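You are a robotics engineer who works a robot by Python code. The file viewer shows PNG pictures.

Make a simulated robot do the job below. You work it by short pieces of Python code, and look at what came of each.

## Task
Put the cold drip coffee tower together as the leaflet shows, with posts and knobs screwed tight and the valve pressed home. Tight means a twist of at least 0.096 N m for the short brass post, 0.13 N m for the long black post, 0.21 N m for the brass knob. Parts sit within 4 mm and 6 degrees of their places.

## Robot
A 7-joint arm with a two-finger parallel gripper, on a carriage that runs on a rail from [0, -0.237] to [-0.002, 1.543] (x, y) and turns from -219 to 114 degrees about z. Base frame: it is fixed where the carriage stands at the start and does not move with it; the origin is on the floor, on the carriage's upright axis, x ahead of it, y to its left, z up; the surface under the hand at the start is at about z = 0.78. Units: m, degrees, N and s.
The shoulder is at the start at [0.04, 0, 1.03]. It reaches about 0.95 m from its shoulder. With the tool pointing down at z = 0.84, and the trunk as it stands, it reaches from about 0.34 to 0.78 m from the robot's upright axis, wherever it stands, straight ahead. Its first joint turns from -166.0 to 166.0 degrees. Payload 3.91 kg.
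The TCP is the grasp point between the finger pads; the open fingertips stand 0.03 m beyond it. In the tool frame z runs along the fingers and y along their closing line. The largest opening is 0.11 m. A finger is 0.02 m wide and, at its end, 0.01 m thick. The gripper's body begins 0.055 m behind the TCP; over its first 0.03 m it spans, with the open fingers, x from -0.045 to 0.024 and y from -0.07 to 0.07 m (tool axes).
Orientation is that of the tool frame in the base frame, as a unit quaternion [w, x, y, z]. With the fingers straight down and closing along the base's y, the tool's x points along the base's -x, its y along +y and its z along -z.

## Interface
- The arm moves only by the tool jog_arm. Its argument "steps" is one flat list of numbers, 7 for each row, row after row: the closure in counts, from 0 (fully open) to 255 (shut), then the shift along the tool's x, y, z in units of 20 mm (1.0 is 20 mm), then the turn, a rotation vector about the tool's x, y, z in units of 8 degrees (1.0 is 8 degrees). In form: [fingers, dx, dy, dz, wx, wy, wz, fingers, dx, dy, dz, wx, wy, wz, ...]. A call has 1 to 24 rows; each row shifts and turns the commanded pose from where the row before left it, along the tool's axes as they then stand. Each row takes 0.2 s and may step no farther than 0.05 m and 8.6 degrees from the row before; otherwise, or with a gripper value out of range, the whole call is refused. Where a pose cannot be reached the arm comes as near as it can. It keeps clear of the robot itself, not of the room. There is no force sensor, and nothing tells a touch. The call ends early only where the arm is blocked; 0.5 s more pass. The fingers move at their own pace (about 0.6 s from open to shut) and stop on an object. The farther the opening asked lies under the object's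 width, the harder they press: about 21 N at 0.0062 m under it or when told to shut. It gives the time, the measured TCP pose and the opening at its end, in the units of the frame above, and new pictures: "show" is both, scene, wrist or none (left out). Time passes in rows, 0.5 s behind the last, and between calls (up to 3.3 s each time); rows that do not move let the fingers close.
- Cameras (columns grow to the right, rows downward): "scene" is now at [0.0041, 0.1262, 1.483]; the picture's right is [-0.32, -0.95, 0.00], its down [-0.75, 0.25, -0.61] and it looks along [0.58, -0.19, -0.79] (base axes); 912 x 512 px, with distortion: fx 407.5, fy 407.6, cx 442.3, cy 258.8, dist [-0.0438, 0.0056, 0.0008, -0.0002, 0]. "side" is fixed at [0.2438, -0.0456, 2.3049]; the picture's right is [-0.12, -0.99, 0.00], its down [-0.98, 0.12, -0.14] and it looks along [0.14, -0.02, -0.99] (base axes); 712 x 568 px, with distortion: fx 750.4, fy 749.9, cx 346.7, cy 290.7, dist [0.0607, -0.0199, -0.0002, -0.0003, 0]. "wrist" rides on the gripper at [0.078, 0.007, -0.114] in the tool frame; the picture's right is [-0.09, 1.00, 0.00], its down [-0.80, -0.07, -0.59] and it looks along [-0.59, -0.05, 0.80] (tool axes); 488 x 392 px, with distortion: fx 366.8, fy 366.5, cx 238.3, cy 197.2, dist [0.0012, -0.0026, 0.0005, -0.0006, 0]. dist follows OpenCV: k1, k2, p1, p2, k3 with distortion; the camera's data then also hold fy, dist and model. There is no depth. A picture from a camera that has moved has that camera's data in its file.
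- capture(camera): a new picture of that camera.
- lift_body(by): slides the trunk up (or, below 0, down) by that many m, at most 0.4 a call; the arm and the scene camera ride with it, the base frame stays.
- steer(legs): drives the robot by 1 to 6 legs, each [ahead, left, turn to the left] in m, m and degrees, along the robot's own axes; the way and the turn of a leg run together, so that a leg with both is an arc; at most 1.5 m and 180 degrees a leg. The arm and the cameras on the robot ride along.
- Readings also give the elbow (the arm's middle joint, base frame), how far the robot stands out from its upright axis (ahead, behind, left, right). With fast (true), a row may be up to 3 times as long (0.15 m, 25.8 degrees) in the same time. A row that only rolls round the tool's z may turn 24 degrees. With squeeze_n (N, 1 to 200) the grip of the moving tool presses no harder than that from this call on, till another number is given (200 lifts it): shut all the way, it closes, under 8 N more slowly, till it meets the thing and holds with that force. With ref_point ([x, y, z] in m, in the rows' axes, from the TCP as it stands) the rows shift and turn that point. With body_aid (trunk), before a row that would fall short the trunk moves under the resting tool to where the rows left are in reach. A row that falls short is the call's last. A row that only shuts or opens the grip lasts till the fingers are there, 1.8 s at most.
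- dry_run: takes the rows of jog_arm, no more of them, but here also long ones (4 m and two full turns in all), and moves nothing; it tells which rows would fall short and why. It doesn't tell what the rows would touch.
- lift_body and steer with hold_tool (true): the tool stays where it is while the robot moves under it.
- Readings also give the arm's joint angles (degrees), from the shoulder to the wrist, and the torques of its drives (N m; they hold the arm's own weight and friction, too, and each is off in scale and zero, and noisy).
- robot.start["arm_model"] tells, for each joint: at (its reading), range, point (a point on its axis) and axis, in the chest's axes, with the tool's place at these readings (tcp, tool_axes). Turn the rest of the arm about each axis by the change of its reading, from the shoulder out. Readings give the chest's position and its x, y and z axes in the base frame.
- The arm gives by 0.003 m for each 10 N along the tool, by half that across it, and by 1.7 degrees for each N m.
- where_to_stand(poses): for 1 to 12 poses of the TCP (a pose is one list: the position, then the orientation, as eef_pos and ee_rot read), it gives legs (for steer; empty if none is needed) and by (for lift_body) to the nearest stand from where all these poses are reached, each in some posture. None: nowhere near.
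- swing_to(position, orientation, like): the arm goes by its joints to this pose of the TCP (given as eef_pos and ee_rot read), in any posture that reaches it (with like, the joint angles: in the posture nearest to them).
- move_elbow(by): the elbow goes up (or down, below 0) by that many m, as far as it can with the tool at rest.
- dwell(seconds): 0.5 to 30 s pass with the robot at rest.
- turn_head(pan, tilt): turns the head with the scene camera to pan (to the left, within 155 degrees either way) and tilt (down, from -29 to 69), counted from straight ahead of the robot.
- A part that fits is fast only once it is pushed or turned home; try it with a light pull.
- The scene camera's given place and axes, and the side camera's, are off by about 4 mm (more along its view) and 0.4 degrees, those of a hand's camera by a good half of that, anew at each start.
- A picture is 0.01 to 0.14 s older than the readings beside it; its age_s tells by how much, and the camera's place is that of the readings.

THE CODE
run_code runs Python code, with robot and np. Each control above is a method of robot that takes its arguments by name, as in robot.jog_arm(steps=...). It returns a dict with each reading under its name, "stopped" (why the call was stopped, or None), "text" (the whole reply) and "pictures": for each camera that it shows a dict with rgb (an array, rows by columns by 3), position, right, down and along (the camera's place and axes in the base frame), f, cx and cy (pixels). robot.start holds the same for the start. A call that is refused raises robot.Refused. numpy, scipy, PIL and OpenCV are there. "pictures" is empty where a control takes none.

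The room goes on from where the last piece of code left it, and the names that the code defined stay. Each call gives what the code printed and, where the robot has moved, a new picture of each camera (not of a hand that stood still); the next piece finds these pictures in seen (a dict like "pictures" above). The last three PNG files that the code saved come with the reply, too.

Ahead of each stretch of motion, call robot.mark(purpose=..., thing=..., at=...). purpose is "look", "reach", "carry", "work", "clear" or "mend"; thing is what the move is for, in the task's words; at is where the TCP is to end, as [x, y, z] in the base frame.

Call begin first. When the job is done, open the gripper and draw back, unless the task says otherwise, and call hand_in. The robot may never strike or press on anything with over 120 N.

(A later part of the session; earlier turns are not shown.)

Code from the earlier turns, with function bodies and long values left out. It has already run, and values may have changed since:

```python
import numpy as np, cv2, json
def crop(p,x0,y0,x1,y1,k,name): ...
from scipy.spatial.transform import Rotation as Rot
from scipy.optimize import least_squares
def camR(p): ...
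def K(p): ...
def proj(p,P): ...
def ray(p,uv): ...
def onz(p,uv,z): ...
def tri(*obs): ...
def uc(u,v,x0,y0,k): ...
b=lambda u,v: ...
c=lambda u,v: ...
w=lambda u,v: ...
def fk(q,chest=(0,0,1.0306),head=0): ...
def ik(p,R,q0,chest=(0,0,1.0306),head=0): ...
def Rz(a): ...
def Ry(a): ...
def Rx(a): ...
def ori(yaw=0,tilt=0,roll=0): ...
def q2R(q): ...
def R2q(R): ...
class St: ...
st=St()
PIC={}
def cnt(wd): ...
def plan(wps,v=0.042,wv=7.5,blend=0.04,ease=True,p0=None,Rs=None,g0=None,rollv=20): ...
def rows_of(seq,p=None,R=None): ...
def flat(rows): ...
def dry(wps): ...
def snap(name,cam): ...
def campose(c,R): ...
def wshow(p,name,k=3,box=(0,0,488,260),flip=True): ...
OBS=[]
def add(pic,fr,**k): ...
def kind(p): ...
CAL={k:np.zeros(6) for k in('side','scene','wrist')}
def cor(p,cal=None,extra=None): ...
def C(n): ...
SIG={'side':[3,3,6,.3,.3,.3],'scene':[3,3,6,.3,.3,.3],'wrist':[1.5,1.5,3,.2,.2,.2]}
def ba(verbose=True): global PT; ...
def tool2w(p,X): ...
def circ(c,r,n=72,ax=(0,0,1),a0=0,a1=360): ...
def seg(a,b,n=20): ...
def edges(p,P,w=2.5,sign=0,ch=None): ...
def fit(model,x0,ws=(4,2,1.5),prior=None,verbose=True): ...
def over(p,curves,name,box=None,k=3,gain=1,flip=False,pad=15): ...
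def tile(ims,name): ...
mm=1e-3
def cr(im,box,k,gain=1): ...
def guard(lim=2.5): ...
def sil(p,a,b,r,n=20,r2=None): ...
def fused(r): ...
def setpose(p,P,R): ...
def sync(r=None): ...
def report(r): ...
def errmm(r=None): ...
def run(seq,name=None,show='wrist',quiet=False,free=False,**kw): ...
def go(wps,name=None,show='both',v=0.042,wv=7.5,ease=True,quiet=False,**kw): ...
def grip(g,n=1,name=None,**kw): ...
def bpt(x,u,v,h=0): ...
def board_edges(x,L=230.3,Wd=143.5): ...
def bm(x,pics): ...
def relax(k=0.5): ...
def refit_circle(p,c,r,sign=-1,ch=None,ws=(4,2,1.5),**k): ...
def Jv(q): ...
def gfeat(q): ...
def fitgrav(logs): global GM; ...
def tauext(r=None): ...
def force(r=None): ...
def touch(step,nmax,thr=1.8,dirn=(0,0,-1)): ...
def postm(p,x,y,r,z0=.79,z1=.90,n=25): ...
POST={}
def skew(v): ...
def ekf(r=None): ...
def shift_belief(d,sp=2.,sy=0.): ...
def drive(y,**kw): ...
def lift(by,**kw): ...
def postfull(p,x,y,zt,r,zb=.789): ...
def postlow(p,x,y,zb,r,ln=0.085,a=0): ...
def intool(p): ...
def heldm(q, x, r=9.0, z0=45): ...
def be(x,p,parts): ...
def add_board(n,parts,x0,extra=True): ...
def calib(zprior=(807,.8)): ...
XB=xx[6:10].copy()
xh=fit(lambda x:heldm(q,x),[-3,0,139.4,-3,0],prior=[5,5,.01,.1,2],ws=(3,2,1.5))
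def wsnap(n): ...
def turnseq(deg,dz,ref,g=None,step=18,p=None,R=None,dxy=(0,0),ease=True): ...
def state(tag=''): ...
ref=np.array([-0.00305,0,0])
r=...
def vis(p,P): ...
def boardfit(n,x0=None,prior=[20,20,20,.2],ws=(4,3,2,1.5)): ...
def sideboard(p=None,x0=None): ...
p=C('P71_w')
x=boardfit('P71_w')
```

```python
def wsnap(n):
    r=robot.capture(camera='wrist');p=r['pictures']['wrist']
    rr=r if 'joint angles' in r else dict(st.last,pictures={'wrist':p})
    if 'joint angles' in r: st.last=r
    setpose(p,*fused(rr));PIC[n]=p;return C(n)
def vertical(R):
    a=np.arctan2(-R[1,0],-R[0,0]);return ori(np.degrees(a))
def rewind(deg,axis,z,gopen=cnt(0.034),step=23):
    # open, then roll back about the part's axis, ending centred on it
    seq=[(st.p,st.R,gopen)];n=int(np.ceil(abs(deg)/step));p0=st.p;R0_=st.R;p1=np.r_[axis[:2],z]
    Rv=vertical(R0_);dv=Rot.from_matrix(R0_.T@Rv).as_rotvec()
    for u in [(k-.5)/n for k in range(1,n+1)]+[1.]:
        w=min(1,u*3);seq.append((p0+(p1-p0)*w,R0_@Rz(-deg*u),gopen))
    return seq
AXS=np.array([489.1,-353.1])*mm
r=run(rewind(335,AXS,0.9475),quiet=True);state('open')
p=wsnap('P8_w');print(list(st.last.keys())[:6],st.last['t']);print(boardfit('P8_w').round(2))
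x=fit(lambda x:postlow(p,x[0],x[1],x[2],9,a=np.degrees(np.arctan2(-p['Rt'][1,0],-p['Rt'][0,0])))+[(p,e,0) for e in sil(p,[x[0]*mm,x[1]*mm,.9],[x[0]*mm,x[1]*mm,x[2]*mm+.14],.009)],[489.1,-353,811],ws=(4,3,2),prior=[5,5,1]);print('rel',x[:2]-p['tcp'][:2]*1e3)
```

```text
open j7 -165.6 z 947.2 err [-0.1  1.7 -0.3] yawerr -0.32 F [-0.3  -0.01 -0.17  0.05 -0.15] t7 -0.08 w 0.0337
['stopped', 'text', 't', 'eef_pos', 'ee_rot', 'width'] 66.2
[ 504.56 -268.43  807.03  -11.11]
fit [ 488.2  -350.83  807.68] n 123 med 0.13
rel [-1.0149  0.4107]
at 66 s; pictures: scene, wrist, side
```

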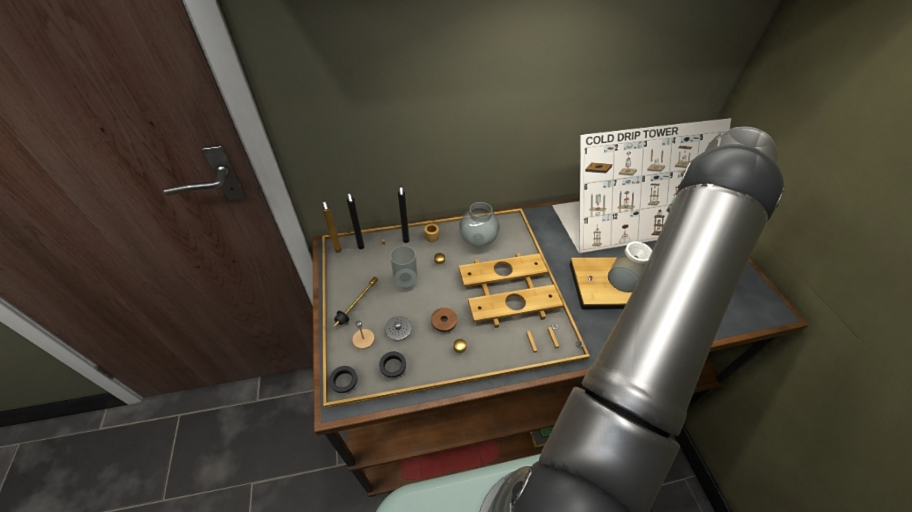

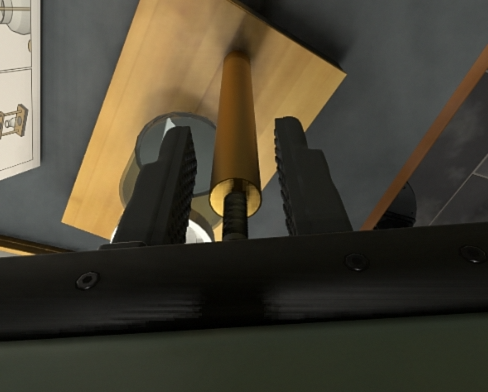

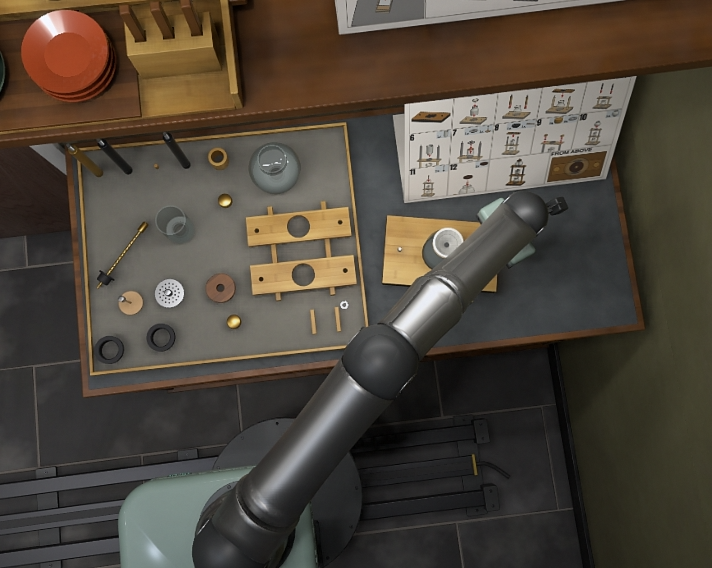

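```python
AXS=np.array([488.6,-353.1])*mm
r=run([(np.r_[AXS,st.p[2]],st.R,st.g),(np.r_[AXS,st.p[2]],st.R,255)],quiet=True,squeeze_n=12);state('shut')
def twist(n=4):
    v=[tauext()[6]]
    for i in range(n-1):
        r=robot.capture(camera='wrist');v.append(tauext(r)[6])
    return np.mean(v)
for i in range(2):
    r=run(turnseq(167,-0.0006,[0,0,0],step=21),quiet=True);f=state()
    if np.abs(f[:2]).max()>7 or abs(f[2])>9: break
print(twist())
```

```text
shut j7 -165.2 z 947.0 err [-0.   1.9 -0.5] yawerr 0.15 F [-0.27  0.25 -0.22  0.06 -0.09] t7 -0.03 w 0.0178
 j7 -13.7 z 946.1 err [ 1.1 -0.2 -0.8] yawerr 0.17 F [ 3.72 -5.47 -1.23 -0.35 -0.19] t7 -0.08 w 0.0178
 j7 144.9 z 946.6 err [-1.3  1.2  0.3] yawerr 0.1 F [ 0.47  0.61  0.05 -0.31  0.09] t7 -0.01 w 0.0177
Traceback (most recent call last):
  File "code39", line 12, in <module>
    print(twist())
          ~~~~~^^
  File "code39", line 7, in twist
    r=robot.capture(camera='wrist');v.append(tauext(r)[6])
                                             ~~~~~~^^^
  File "code24", line 20, in tauext
    r=r or st.last;return -(np.array(r['joint torques'])-((gfeat(r['joint angles'])@GM[:3])*np.r_[1,1,1,GM[10],1,1,1]+GM[3:10]))
                                     ~^^^^^^^^^^^^^^^^^
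KeyError: 'joint torques'
at 72 s; pictures: scene, wrist, side
```

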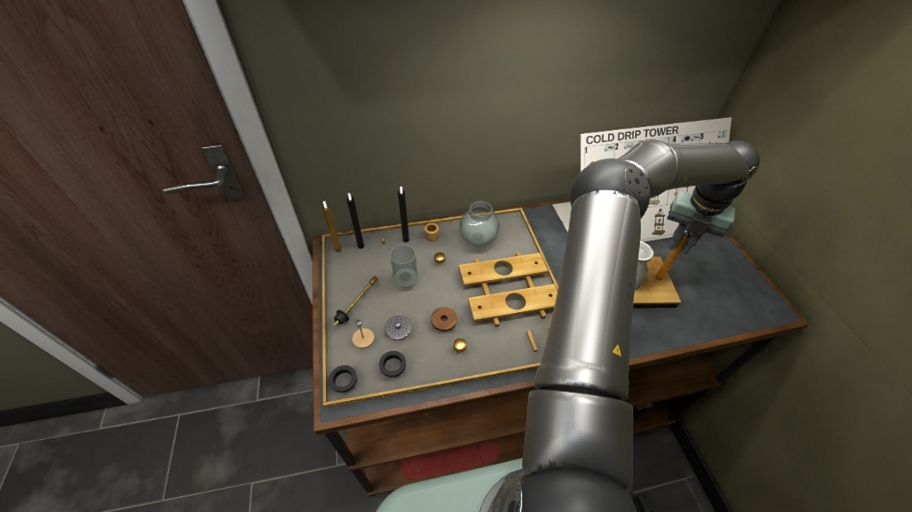

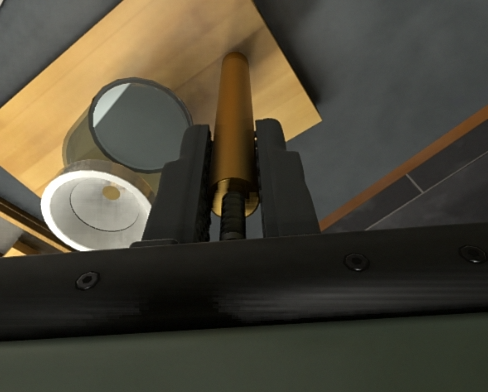

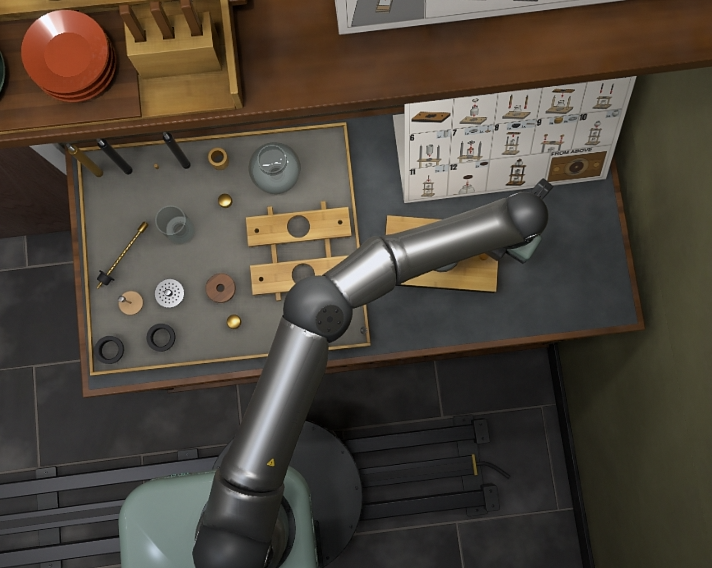

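```python
free=[L for L in st.log if abs(force(L)[2])<1.5 and L['t']<54]
fitgrav(free)
def twist(n=3):
    v=[-tauext()[6]]
    for i in range(n-1):
        st.last=robot.dwell(seconds=0.5);v.append(-tauext()[6])
    return float(np.mean(v)),np.round(v,2)
def stroke(AXS,z,sq,back=335,pitch=1.25,parts=2,thr=0.1,gopen=cnt(0.034),fwd=None):
    run(rewind(back,AXS,z,gopen),quiet=True);e0=errmm()
    run([(st.p,st.R,255)],quiet=True,squeeze_n=sq);state('shut')
    fwd=fwd or back
    for i in range(parts):
        run(turnseq(fwd/parts,-pitch*mm*fwd/parts/360,[0,0,0],step=22),quiet=True);f=state()
        if np.abs(f[:2]).max()>10 or abs(f[2])>12: raise RuntimeError('force')
        if -tauext()[6]>thr:
            t,v=twist();print('twist',t,v)
            if t>thr: return True
    return False
AXS=np.array([488.6,-352.6])*mm
done=stroke(AXS,0.9465,12)
print(done,sideboard(robot.capture(camera='side')['pictures']['side']))
```

```text
grav [ 2.55  1.79  0.46 -0.05 -0.67  0.28 -0.3   0.13 -0.07 -0.08  1.13] [0.2671 0.3903 0.2909 0.3518 0.0635 0.1401 0.0296]
shut j7 -165.5 z 945.5 err [-0.2  0.9 -1. ] yawerr 0.03 F [-1.4   0.88  0.17 -0.11 -0.31] t7 -0.01 w 0.0179
 j7 -14.4 z 945.9 err [ 0.8 -1.2 -0.1] yawerr 0.16 F [ 5.13 -7.81 -1.42 -0.16  0.12] t7 -0.04 w 0.0179
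 j7 145.1 z 944.1 err [-0.7  0.5 -1.2] yawerr 0.4 F [ 0.45 -2.44 -0.21  0.13  0.15] t7 -0.1 w 0.0176
False [ 503.82 -269.95  -11.08]
at 81 s; pictures: scene, wrist, side
```

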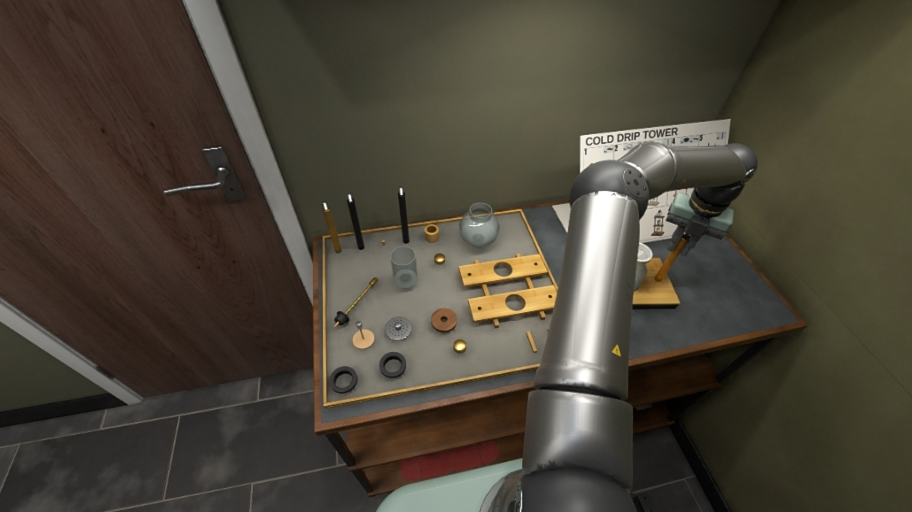

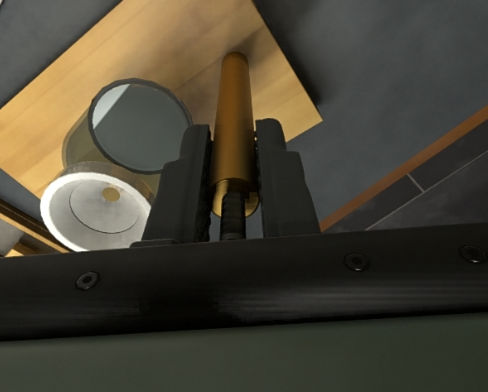

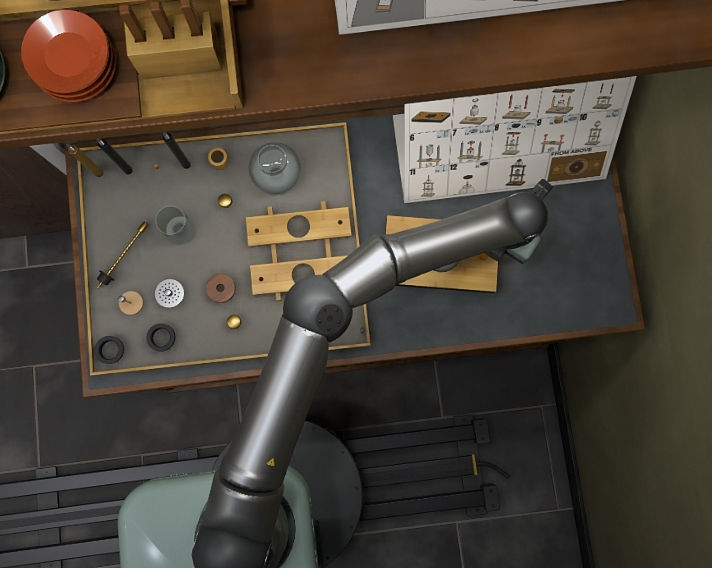

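```python
print(twist(3))
AXS=np.array([489.0,-353.5])*mm
done=stroke(AXS,0.9455,12,thr=0.09)
print(done)
```

```text
(0.04907143890283555, array([0.1 , 0.05, 0.01]))
shut j7 -166.5 z 943.7 err [-0.5  1.2 -1.8] yawerr 0.18 F [ 0.08  0.32  0.49 -0.07  0.  ] t7 -0.03 w 0.0177
 j7 -14.0 z 943.9 err [-0.7  0.5 -1.1] yawerr 0.28 F [ 0.09 -1.33 -0.97 -0.05  0.21] t7 -0.05 w 0.0177
 j7 144.8 z 943.7 err [-0.6  0.  -0.6] yawerr 0.36 F [-0.3   0.47 -0.58 -0.25  0.2 ] t7 -0.08 w 0.0176
False
at 92 s; pictures: scene, wrist, side
```

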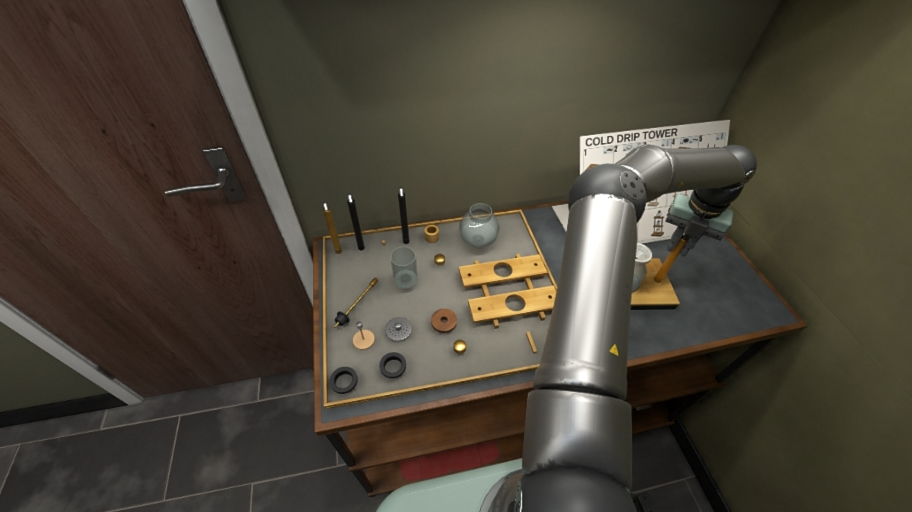

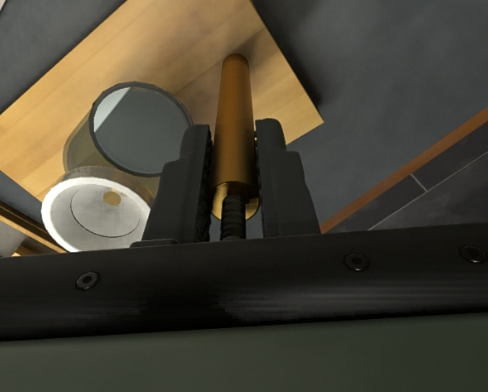

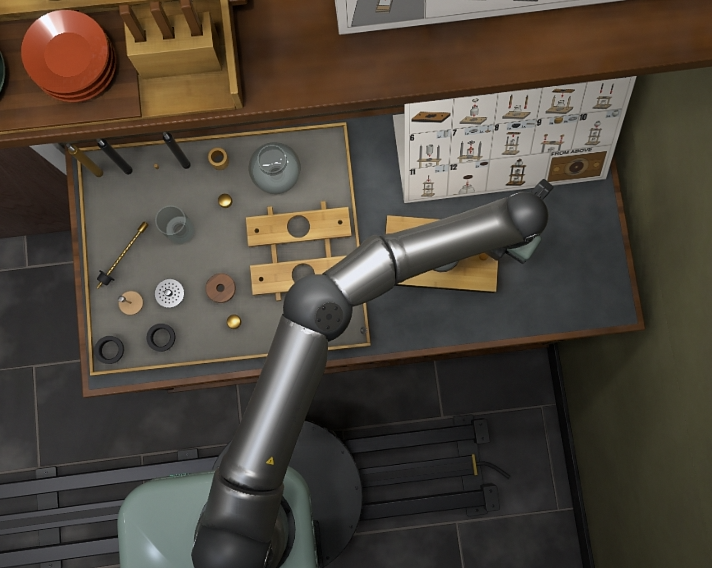

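```python
def yawof(p): return np.degrees(np.arctan2(-p['Rt'][1,0],-p['Rt'][0,0]))
def gap(n,v=-85.1,L=150.3,zb=0):
    p=C(n);x=boardfit(n);s=bpt(x,0,v,zb);a=yawof(p)
    g=fit(lambda y:[(p,circ(s+[0,0,y[0]*mm],.009,24,a0=a+120,a1=a+240),0)],[3],ws=(3,2,1.5),verbose=False)
    t=fit(lambda y:[(p,circ(s+[0,0,(y[0]+L)*mm],.0087,16,a0=a+140,a1=a+220),0)],[3],ws=(6,3,2),verbose=False)
    return x.round(2),g.round(2),t.round(2)
p=wsnap('P9_w')
for n in('P5_w','P60_w','P61_w','P70_w','P71_w','P8_w','P9_w'): print(n,*gap(n))
tile([cr(PIC[n],(205,35,265,240),5,1.5) for n in('P5_w','P71_w','P8_w','P9_w')],'a.png')
```

```text
P5_w [ 505.55 -268.68  806.68  -11.24] [5.4] [5.16]
P60_w [ 505.39 -268.72  807.2   -11.41] [4.96] [4.18]
P61_w [ 506.47 -270.04  806.61  -11.88] [4.37] [5.86]
P70_w [ 505.47 -269.94  807.12  -11.55] [4.51] [4.79]
P71_w [ 506.82 -269.6   806.95  -12.1 ] [4.79] [3.99]
P8_w [ 504.56 -268.43  807.03  -11.11] [4.31] [3.86]
P9_w [ 505.26 -269.72  806.76  -11.41] [1.13] [0.48]
at 92 s; pictures: a.png
```

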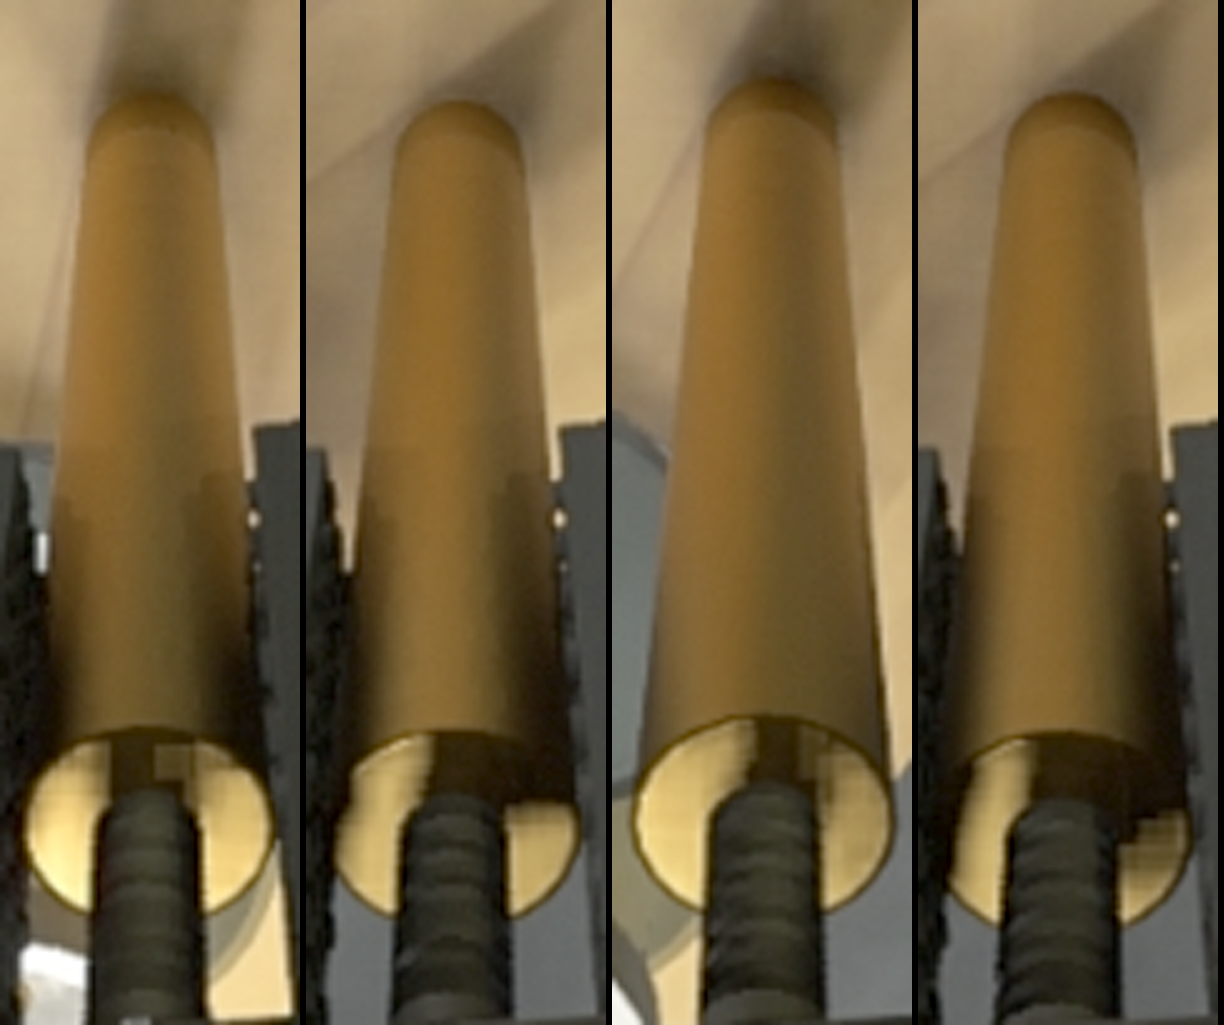

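```python
done=stroke(AXS,0.9445,12,thr=0.11,parts=3)
print(done)
p=wsnap('P10_w');print(*gap('P10_w'),sideboard(robot.capture(camera='side')['pictures']['side']))
```

```text
shut j7 -166.9 z 942.7 err [-1.   2.  -1.8] yawerr 0.27 F [-0.39 -0.29 -0.51  0.03 -0.06] t7 -0.02 w 0.0178
 j7 -65.8 z 942.6 err [-1.2  1.  -1.6] yawerr 0.24 F [ 1.57 -2.18  1.8   0.5  -0.12] t7 -0.12 w 0.0179
twist 0.06240587432499004 [ 0.12  0.09 -0.01]
 j7 38.0 z 941.9 err [-0.6  0.8 -1.8] yawerr 0.05 F [ 1.48 -1.24 -0.35  0.28  0.16] t7 -0.21 w 0.0178
twist 0.0690716144790849 [ 0.21 -0.    0.01]
 j7 144.8 z 941.2 err [-1.8  1.9 -2.1] yawerr 0.13 F [ 0.28 -2.12  1.68 -0.23  0.11] t7 -0.13 w 0.0177
twist 0.1524046499219686 [0.13 0.18 0.16]
True
[ 505.15 -268.98  806.58  -11.16] [0.81] [0.26] [ 503.77 -269.94  -11.11]
at 105 s; pictures: scene, wrist, side
```

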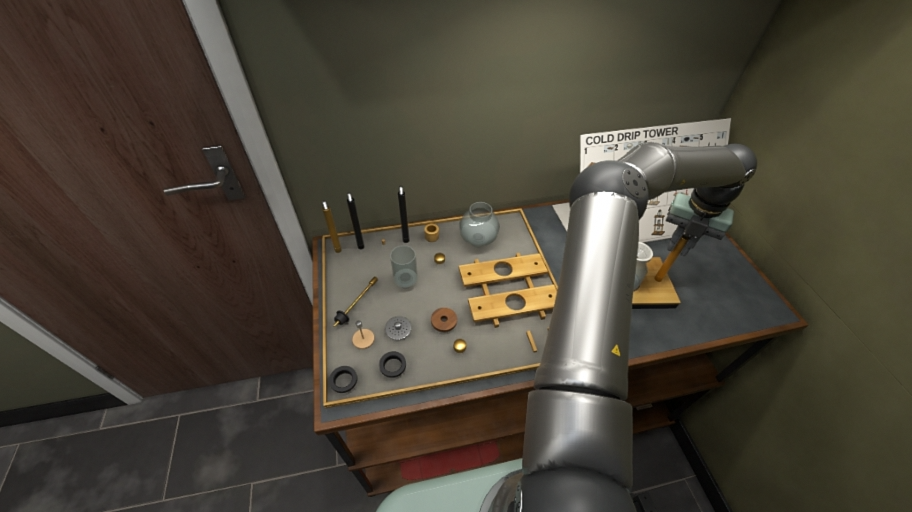

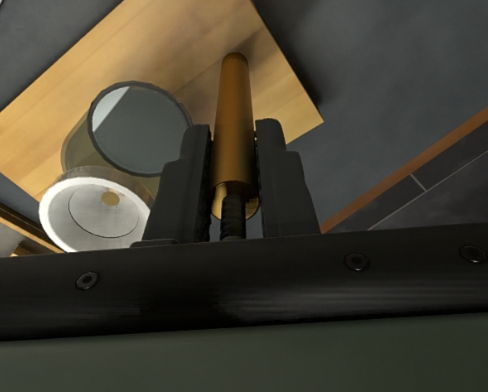

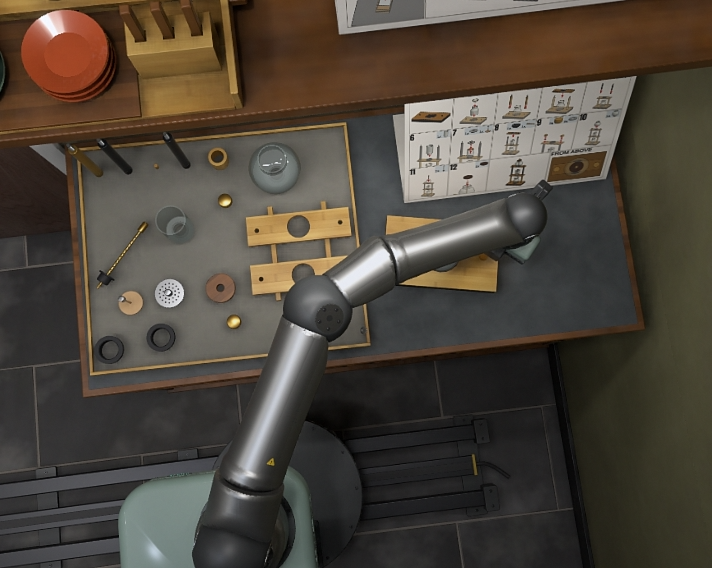

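```python
run([(st.p,st.R,255)],quiet=True,squeeze_n=18)
run(turnseq(20,0,[0,0,0],step=6),quiet=True);state();print(twist(4))
p=wsnap('P11_w');print(*gap('P11_w'),sideboard(robot.capture(camera='side')['pictures']['side']))
```

```text
j7 164.4 z 940.9 err [-0.4  1.4 -2.4] yawerr 0.02 F [ 0.11  0.48 -0.72 -0.3   0.06] t7 -0.11 w 0.018
(0.11573868050266148, array([0.11, 0.1 , 0.17, 0.1 ]))
[ 505.45 -268.64  806.53  -11.18] [0.94] [-0.04] [ 503.74 -269.9   -11.17]
at 108 s; pictures: scene, wrist, side
```

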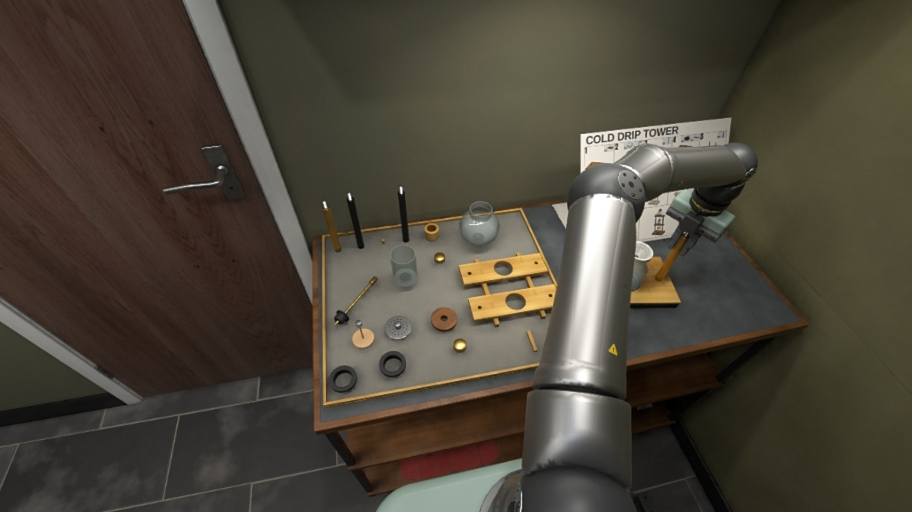

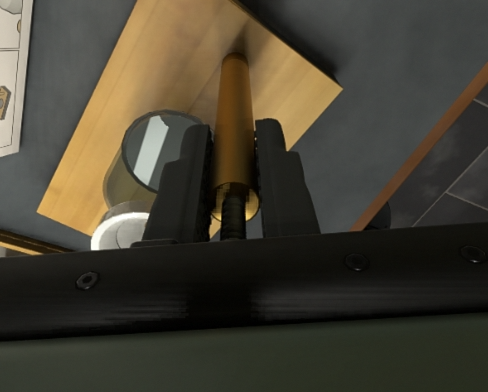

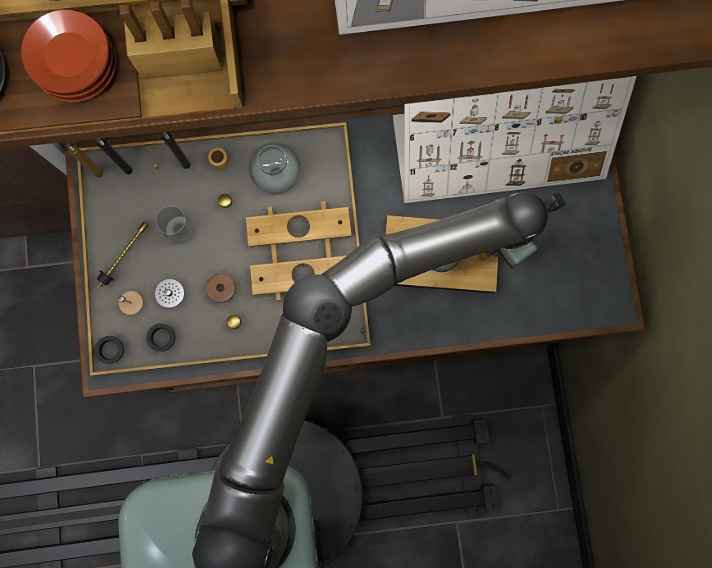

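```python
run(rewind(130,AXS,st.p[2]),quiet=True)
run([(st.p,st.R,255)],quiet=True,squeeze_n=200);state('shut');print(twist(2))
for i in range(3):
    run(turnseq(40,-0.0001,[0,0,0],step=14),quiet=True);state();t=twist(3);print(t,sideboard(robot.capture(camera='side')['pictures']['side']))
    if t[0]>0.2: break
```

```text
shut j7 39.1 z 940.5 err [-0.5  1.7 -2.8] yawerr -0.13 F [ 0.41 -0.16  0.14 -0.15 -0.22] t7 -0.13 w 0.0174
(0.1007382845384578, array([0.13, 0.08]))
 j7 77.1 z 941.2 err [ 0.3  2.4 -2. ] yawerr -0.4 F [ 0.38 -0.05  0.46 -0.16 -0.08] t7 -0.33 w 0.0176
(0.32240487966588477, array([0.33, 0.32, 0.33])) [ 503.74 -269.91  -11.12]
at 114 s; pictures: scene, wrist, side
```

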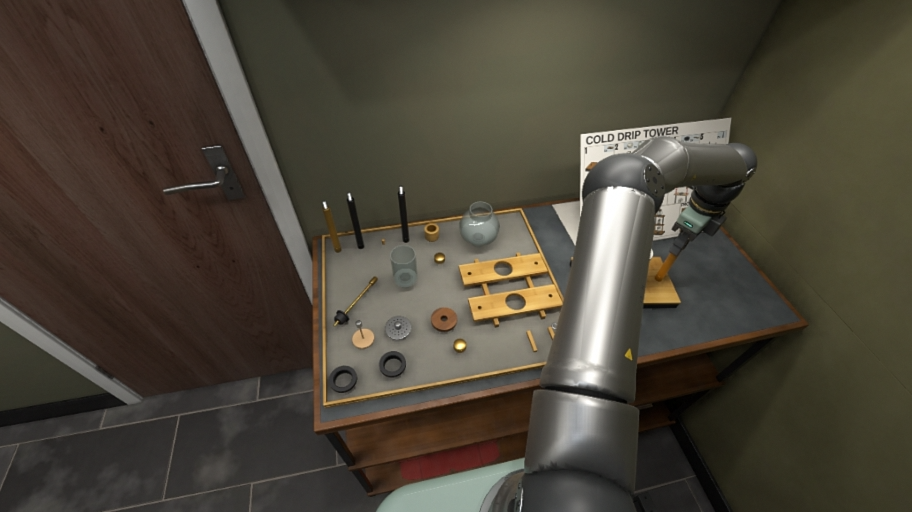

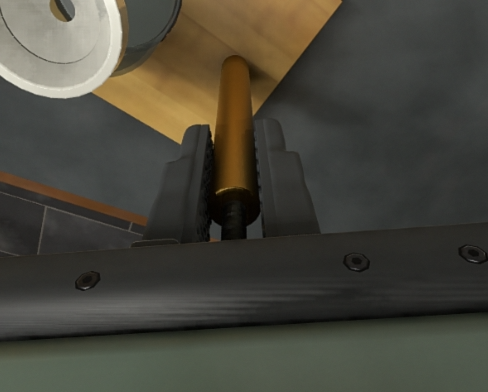

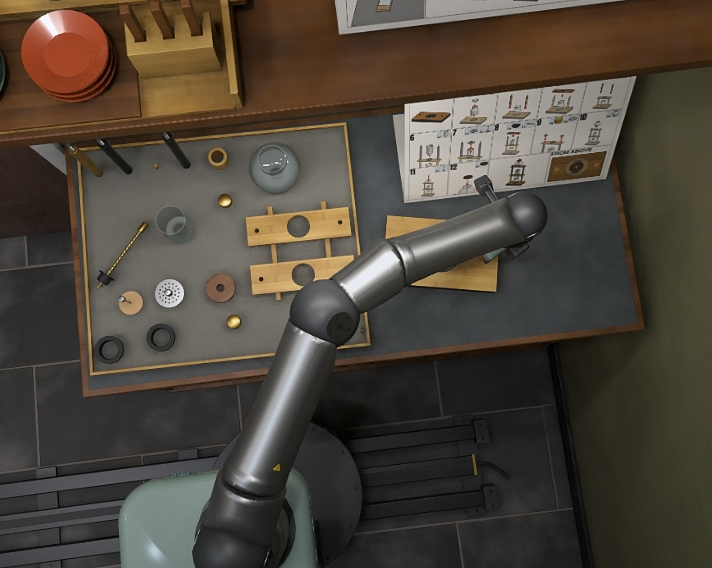

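```python
SIG['wrist']=[.2,.2,.3,.03,.03,.05];CW=CAL['wrist'].copy()
def ba(verbose=True):
    global PT
    names=sorted({o[1] for o in OBS});names=[n for n in names if sum(o[1]==n for o in OBS)>=2]
    obs=[o for o in OBS if o[1] in names];pics=sorted({o[0] for o in obs});mv=[p for p in pics if kind(PIC[p])!='side']
    X0=np.array([PT[n] for n in names]);ks=['side','scene'];idx={p:[i for i,o in enumerate(obs) if o[0]==p] for p in pics};ni=np.array([names.index(o[1]) for o in obs]);UV=np.array([o[2] for o in obs])
    def f(x):
        cal=dict(CAL,side=x[:6],scene=x[6:12]);E=x[12:12+6*len(mv)].reshape(-1,6);X=x[12+6*len(mv):].reshape(-1,3)*1e-3;res=np.zeros((len(obs),2))
        for p in pics: res[idx[p]]=proj(cor(PIC[p],cal,E[mv.index(p)] if p in mv else None),X[ni[idx[p]]])-UV[idx[p]]
        return np.r_[res.ravel()/0.35,np.concatenate([cal[k]/SIG[k] for k in ks]),(E/[.4,.4,.4,.06,.06,.06]).ravel()]
    r=least_squares(f,np.r_[CAL['side'],CAL['scene'],np.zeros(6*len(mv)),X0.ravel()*1e3],loss='soft_l1',f_scale=2)
    CAL['side']=r.x[:6];CAL['scene']=r.x[6:12];PT=dict(zip(names,r.x[12+6*len(mv):].reshape(-1,3)*1e-3))
    print(CAL);print('; '.join(f'{n} {(PT[n]*1e3).round(1)}' for n in names))
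ba()
p=C('P1_w')
for k,zt in(('p2',955),('p3',939),('p4',955)):
    POST[k+'b']=fit(lambda x:postfull(p,*x)+[(p,circ([x[0]*mm,x[1]*mm,.789],x[3]*mm,16,a0=120,a1=240),0)],POST[k+'b']+[2.5,.8,0,0],ws=(4,3,2,1.5))
P1xy=POST['p2b'][:2]+(POST['p2b'][:2]-POST['p3b'][:2]);print(P1xy)
robot.mark(purpose='clear',thing='short brass post',at=[0.489,-0.353,1.04])
run([(st.p,st.R,cnt(0.04))],quiet=True)
robot.mark(purpose='reach',thing='short brass post',at=[P1xy[0]*mm,P1xy[1]*mm,0.928])
y0=yawof({'Rt':st.R});print(y0)
go([(st.p+[0,0,0.085],ori(y0+15),None,0.035),((0.55,-0.15,1.06),ori(-70)),((0.62,0.08,1.05),ori(0),cnt(0.042))],wv=8.3);ekf()
drive(0.29)
r=go([((0.74,0.385,1.035),ori(0)),((P1xy[0]*mm,P1xy[1]*mm,1.005),None,None,0.025)]);print(ekf().round(2))
p=wsnap('Q1_w')
xq=fit(lambda x:postfull(p,*x)+[(p,circ([x[0]*mm,x[1]*mm,.789],x[3]*mm,16,a0=120,a1=240),0)],np.r_[P1xy,939,9],ws=(5,3,2,1.5))
```

```text
{'side': array([-1.4787,  2.0569,  0.7051,  0.2066, -0.0877,  0.1443]), 'scene': array([ 1.5201, -1.9744,  1.7569,  0.0311,  0.264 ,  0.2326]), 'wrist': array([ 1.1688,  1.8895,  3.0897,  0.0073, -0.1018, -0.4392])}
c1 [ 596.4 -170.1  807.9]; c2 [ 552.4 -396.6  806. ]; c3 [ 414.9 -369.   807.1]; c4 [ 459.9 -143.4  806.9]; car [662.7 387.  889.6]; cup [753.9 159.1 821.2]; cyl [610.6 249.1 899.2]; f1 [623.8 116.  813.2]; f2 [622.  -93.6 812.4]; f3 [563.2 -92.5 813. ]; f4 [564.5 116.6 812.4]; fC [593.1  11.6 813.4]; fL [593.5  96.2 814.8]; fR [591.5 -73.1 814.1]; fil [478.2 363.9 797.1]; fun [368.   61.4 810.5]; funh [368.1  61.4 790.3]; glo [705.6  44.1 912.7]; lBL [ 622.8 -210.8  787.6]; lid [487.3 181.5 806.2]; n1 [524.7 117.3 812.3]; n2 [522.1 -92.3 813.8]; n3 [462.1 -91.5 816.4]; n4 [464.1 117.8 813.2]; nC [493.2  12.7 814.1]; nL [494.3  97.8 814.1]; nR [492.5 -72.  813.7];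 p1 [754.5 406.8 960. ]; p2 [753.7 347.8 974.1]; p3 [754.7 288.4 958.5]; p4 [753.  228.6 974.5]; r1 [389.3 410.9 803.7]; r2 [401.5 308.  805. ]; sL [ 522.2 -186.2  818.6]; sR [ 491.3 -354.6  812.3]; t1 [ 806.4 -111.2  796.8]; t2 [342.7 450.9 803.5]; t3 [ 337.8 -104.8  799.7]; wash [426.  -62.3 789.9]
fit [758.36 348.18 954.61   8.75] n 106 med 0.12
fit [757.51 288.3  936.61   8.95] n 106 med 0.14
fit [756.77 228.54 955.21   8.78] n 104 med 0.11
[759.2009 408.0584]
-150.8275071769506
t 119.0 pos [ 621.    80.4 1048.2] err [ 1.   0.4 -1.8] rot [ 0.19 -0.26 -0.17] w 0.0412 q [-14.7, 41.4, -33.1, 85.2, 24.7, 60.6, -23.8] tau [-0.03, -18.94, -2.92, -8.11, 0.22, 0.03, -0.1]
drive [0.0007, 0.2889, 1.1354] [1.0, 0.0016, 0.0] [ 0.2  2.  -1.4] None
t 122.6 pos [ 759.3  408.8 1004.4] err [ 0.1  0.7 -0.6] rot [ 0.06 -0.16 -0.1 ] w 0.0412 q [-16.5, 70.3, -27.6, 32.0, 26.2, 80.8, 2.3] tau [-0.55, -26.6, -1.87, -8.38, 0.15, -0.1, -0.06]
[ 0.07  0.37 -0.28 -0.   -0.01  0.01]
fit [760.27 409.76 936.7    8.94] n 106 med 0.13
at 123 s; pictures: scene, wrist, side
```

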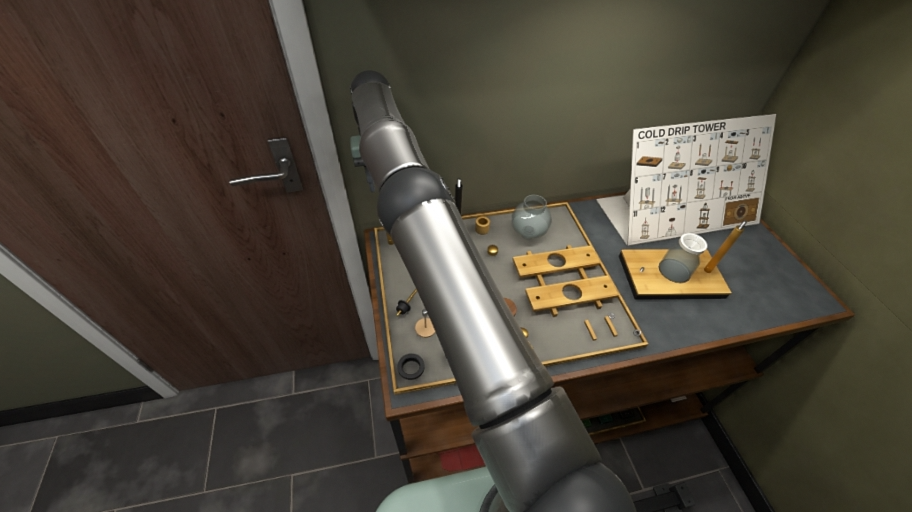

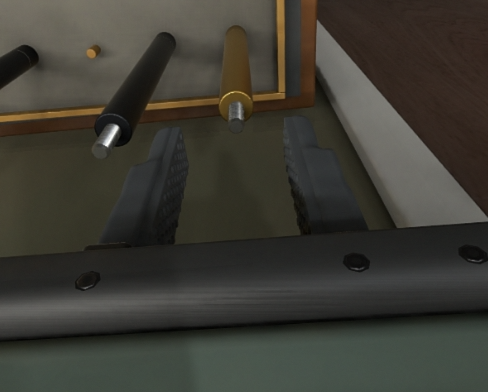

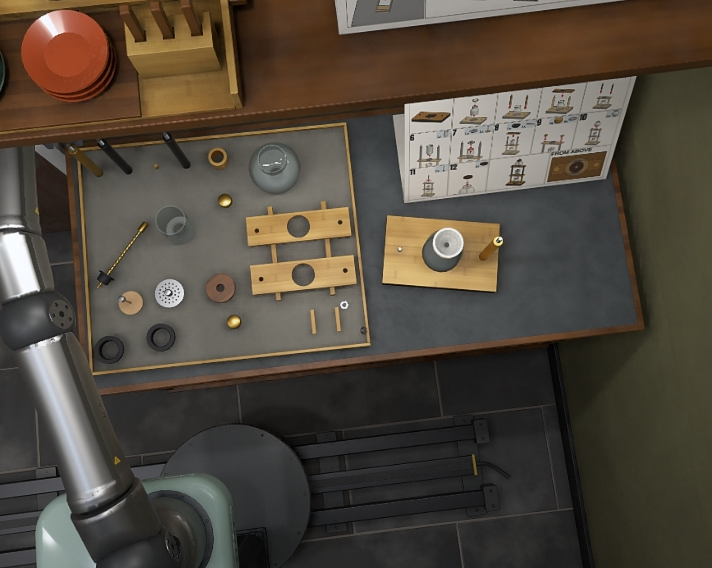

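```python
def pickpost(xq,p,ztcp,tag):
    d=np.r_[xq[:2]*mm-p['tcp'][:2],0];b=st.p+d
    go([(b+[0,0,-0.02],ori(0),cnt(0.036)),(np.r_[b[:2],ztcp],)],v=0.025,quiet=True);guard();ekf()
    p=wsnap(tag+'2_w');x=fit(lambda x:postlow(p,x[0],x[1],789,x[2]),[xq[0],xq[1],8.9],ws=(5,3,2));rel=x[:2]-p['tcp'][:2]*1e3;print('rel',rel)
    assert np.abs(rel).max()<2 and abs(x[2]-8.9)<.4
    r=grip(255,squeeze_n=200);assert 0.015<r['width']<0.02
    return p['tcp'][2]*1e3-789
hz=pickpost(xq,p,0.928,'Q');print(hz)
sL=bpt(XB,0,85.1,11)
robot.mark(purpose='carry',thing='short brass post',at=[sL[0],sL[1],0.95])
r=go([(st.p+[0,0,0.035],None,None,0.025),((0.70,0.385,1.075),),((0.59,0.12,1.085),ori(55)),((sL[0]+.003,sL[1]+.025,1.06),ori(110)),((sL[0],sL[1],1.02),ori(114)),((sL[0],sL[1],0.965),None,None,0.03)]);print(ekf().round(2),force().round(2))
def align(n,hz,v,zb=0,xh0=None,fitb=boardfit):
    p=wsnap(n);x=fitb(n);q=intool(p)
    xh=fit(lambda x:heldm(q,x),[0,0,hz,0,0] if xh0 is None else xh0,prior=[5,5,.01,.3,2],ws=(5,3,2,1.5))
    foot=tool2w(p,xh[:3]*mm);s=bpt(x,0,v,zb);print('board',x.round(2),'stud-foot',((s-foot)*1e3).round(2))
    over(p,[m[1] for m in be(x,p,[('far',-110,110),('left',-66,66),('right',-66,66),('near',-110,110)])]+[circ(s,.004,16),circ(foot,.009,24)],'a.png',box=(60,0,420,160),k=4,gain=1.2)
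    return s-foot,xh
d,xh=align('Q4_w',hz,85.1)
```

```text
fit [760.3  408.91   8.97] n 80 med 0.14
rel [0.0733 0.5259]
t 124.6 pos [760.5 408.9 928.4] err [ 0.3 -0.2  0.6] rot [ 0.13 -0.17 -0.02] w 0.0175 q [-16.6, 75.0, -26.1, 34.5, 26.4, 73.6, 1.7] tau [-0.26, -26.56, -2.21, -7.94, 0.11, -0.03, -0.07]
138.61476236076032
t 129.9 pos [ 521.6 -184.5  964.6] err [-0.6  1.3 -0.4] rot [ 0.04 -0.3  -0.12] w 0.0175 q [40.4, 57.7, -8.9, 61.1, 8.8, 61.6, -163.2] tau [-0.26, -24.94, -1.0, -8.59, 0.07, -0.2, -0.02]
[-0.59  0.77 -0.28  0.01 -0.03 -0.06] [ 0.46 -0.63 -0.89  0.28  0.08  0.06]
fit [  0.43   0.63 138.61  -0.46   0.06] n 89 med 0.12
board [ 504.92 -268.65  806.8   -11.31] stud-foot [ -0.23   0.04 -19.24]
a.png box (60, 0, 420, 160) k 4
at 130 s; pictures: scene, wrist, side, a.png
```

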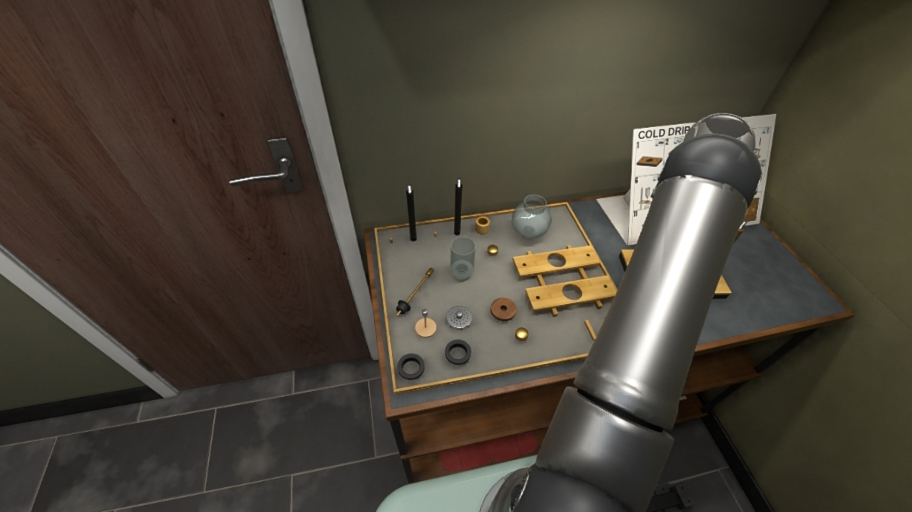

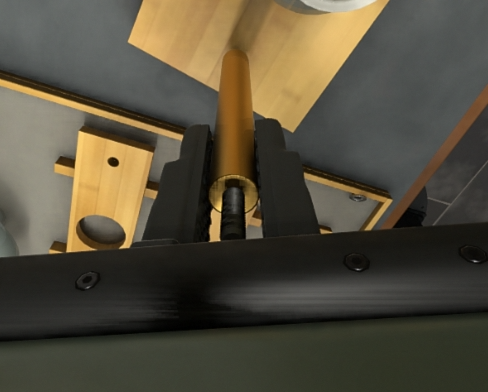

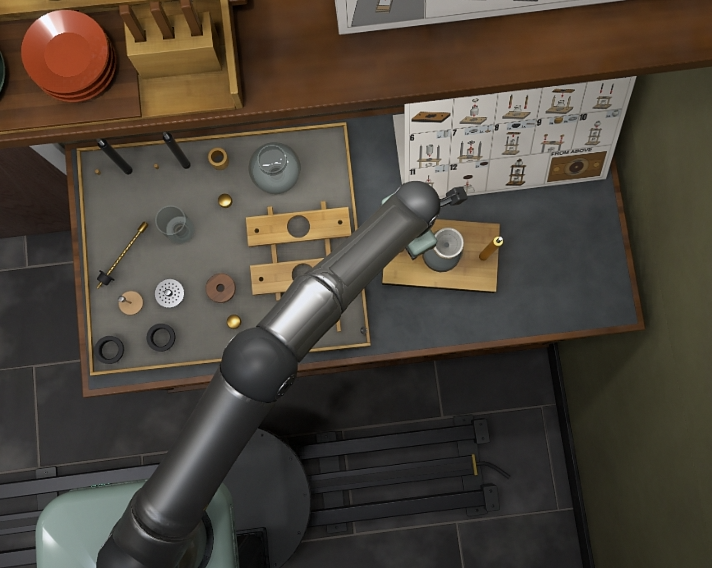

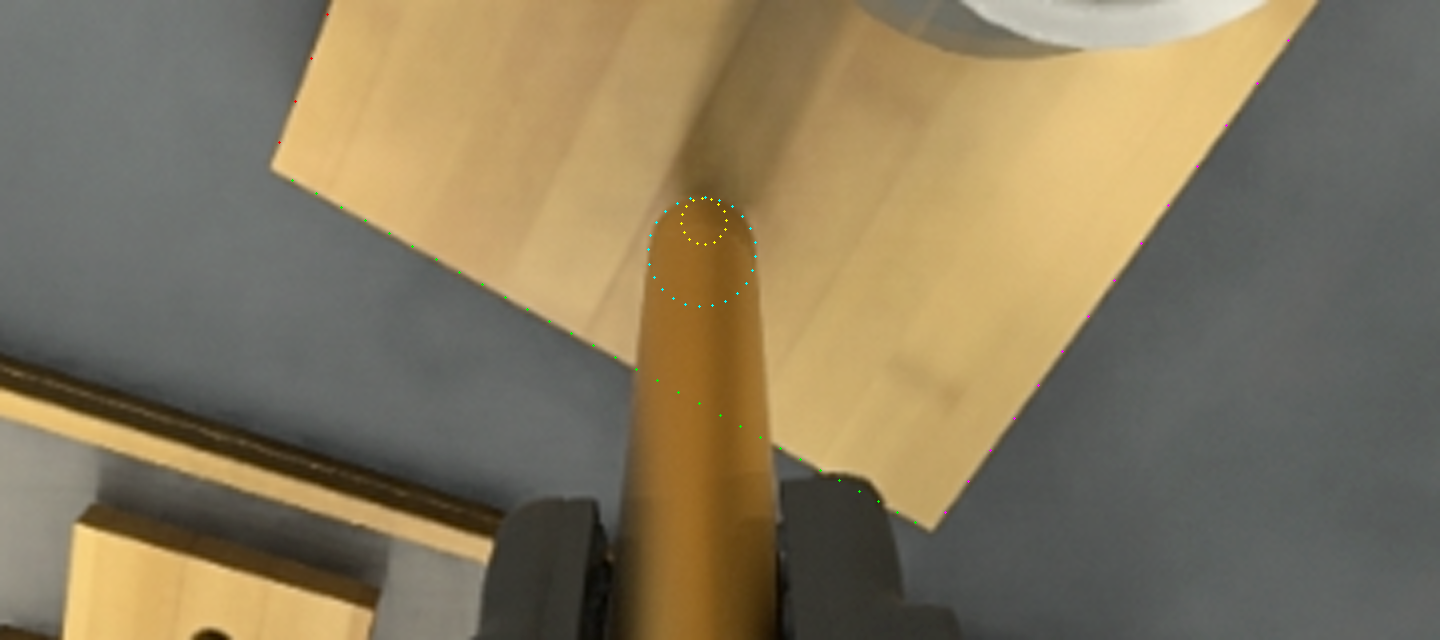

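```python
def insert(d,gap0=5.4,pre=1.5):
    dz=d[2]*1e3+gap0;b=st.p+np.r_[d[:2],0]
    go([(b+[0,0,(dz+7)*mm],),(b+[0,0,(dz-pre)*mm],)],v=0.005,quiet=True);f=state('on');return f
f=insert(d)
if f[2]<1.5: touch(1.5,2,thr=1.5)
assert force()[2]<7
robot.mark(purpose='work',thing='short brass post',at=(st.p+[0,0,-0.005]).tolist())
ref=np.array([0,0.0002,0])
for i in range(2):
    run(turnseq(166,-0.0006,ref,step=20),quiet=True);f=state()
    if np.abs(f[:2]).max()>10 or f[2]>10: break
AXS=(st.p+st.R@ref)[:2];print(AXS)
p=wsnap('Q5_w');print(*gap('Q5_w',85.1))
```

```text
on j7 -163.1 z 950.9 err [ 0.2 -1.   1.5] yawerr 0.08 F [ 1.24  0.1   1.92 -0.18 -0.14] t7 0.01 w 0.0175
 j7 -12.6 z 950.4 err [ 0.2 -2.3  1.6] yawerr -0.3 F [ 6.54 -5.42  2.18  0.24  0.22] t7 -0.07 w 0.0175
 j7 146.3 z 950.6 err [-0.1 -0.   2.4] yawerr 0.25 F [ 1.39 -3.35  3.07  0.45  0.25] t7 -0.07 w 0.0175
[ 0.5212 -0.1851]
[ 504.65 -268.34  807.59  -11.97] [4.66] [4.56]
at 136 s; pictures: scene, wrist, side
```

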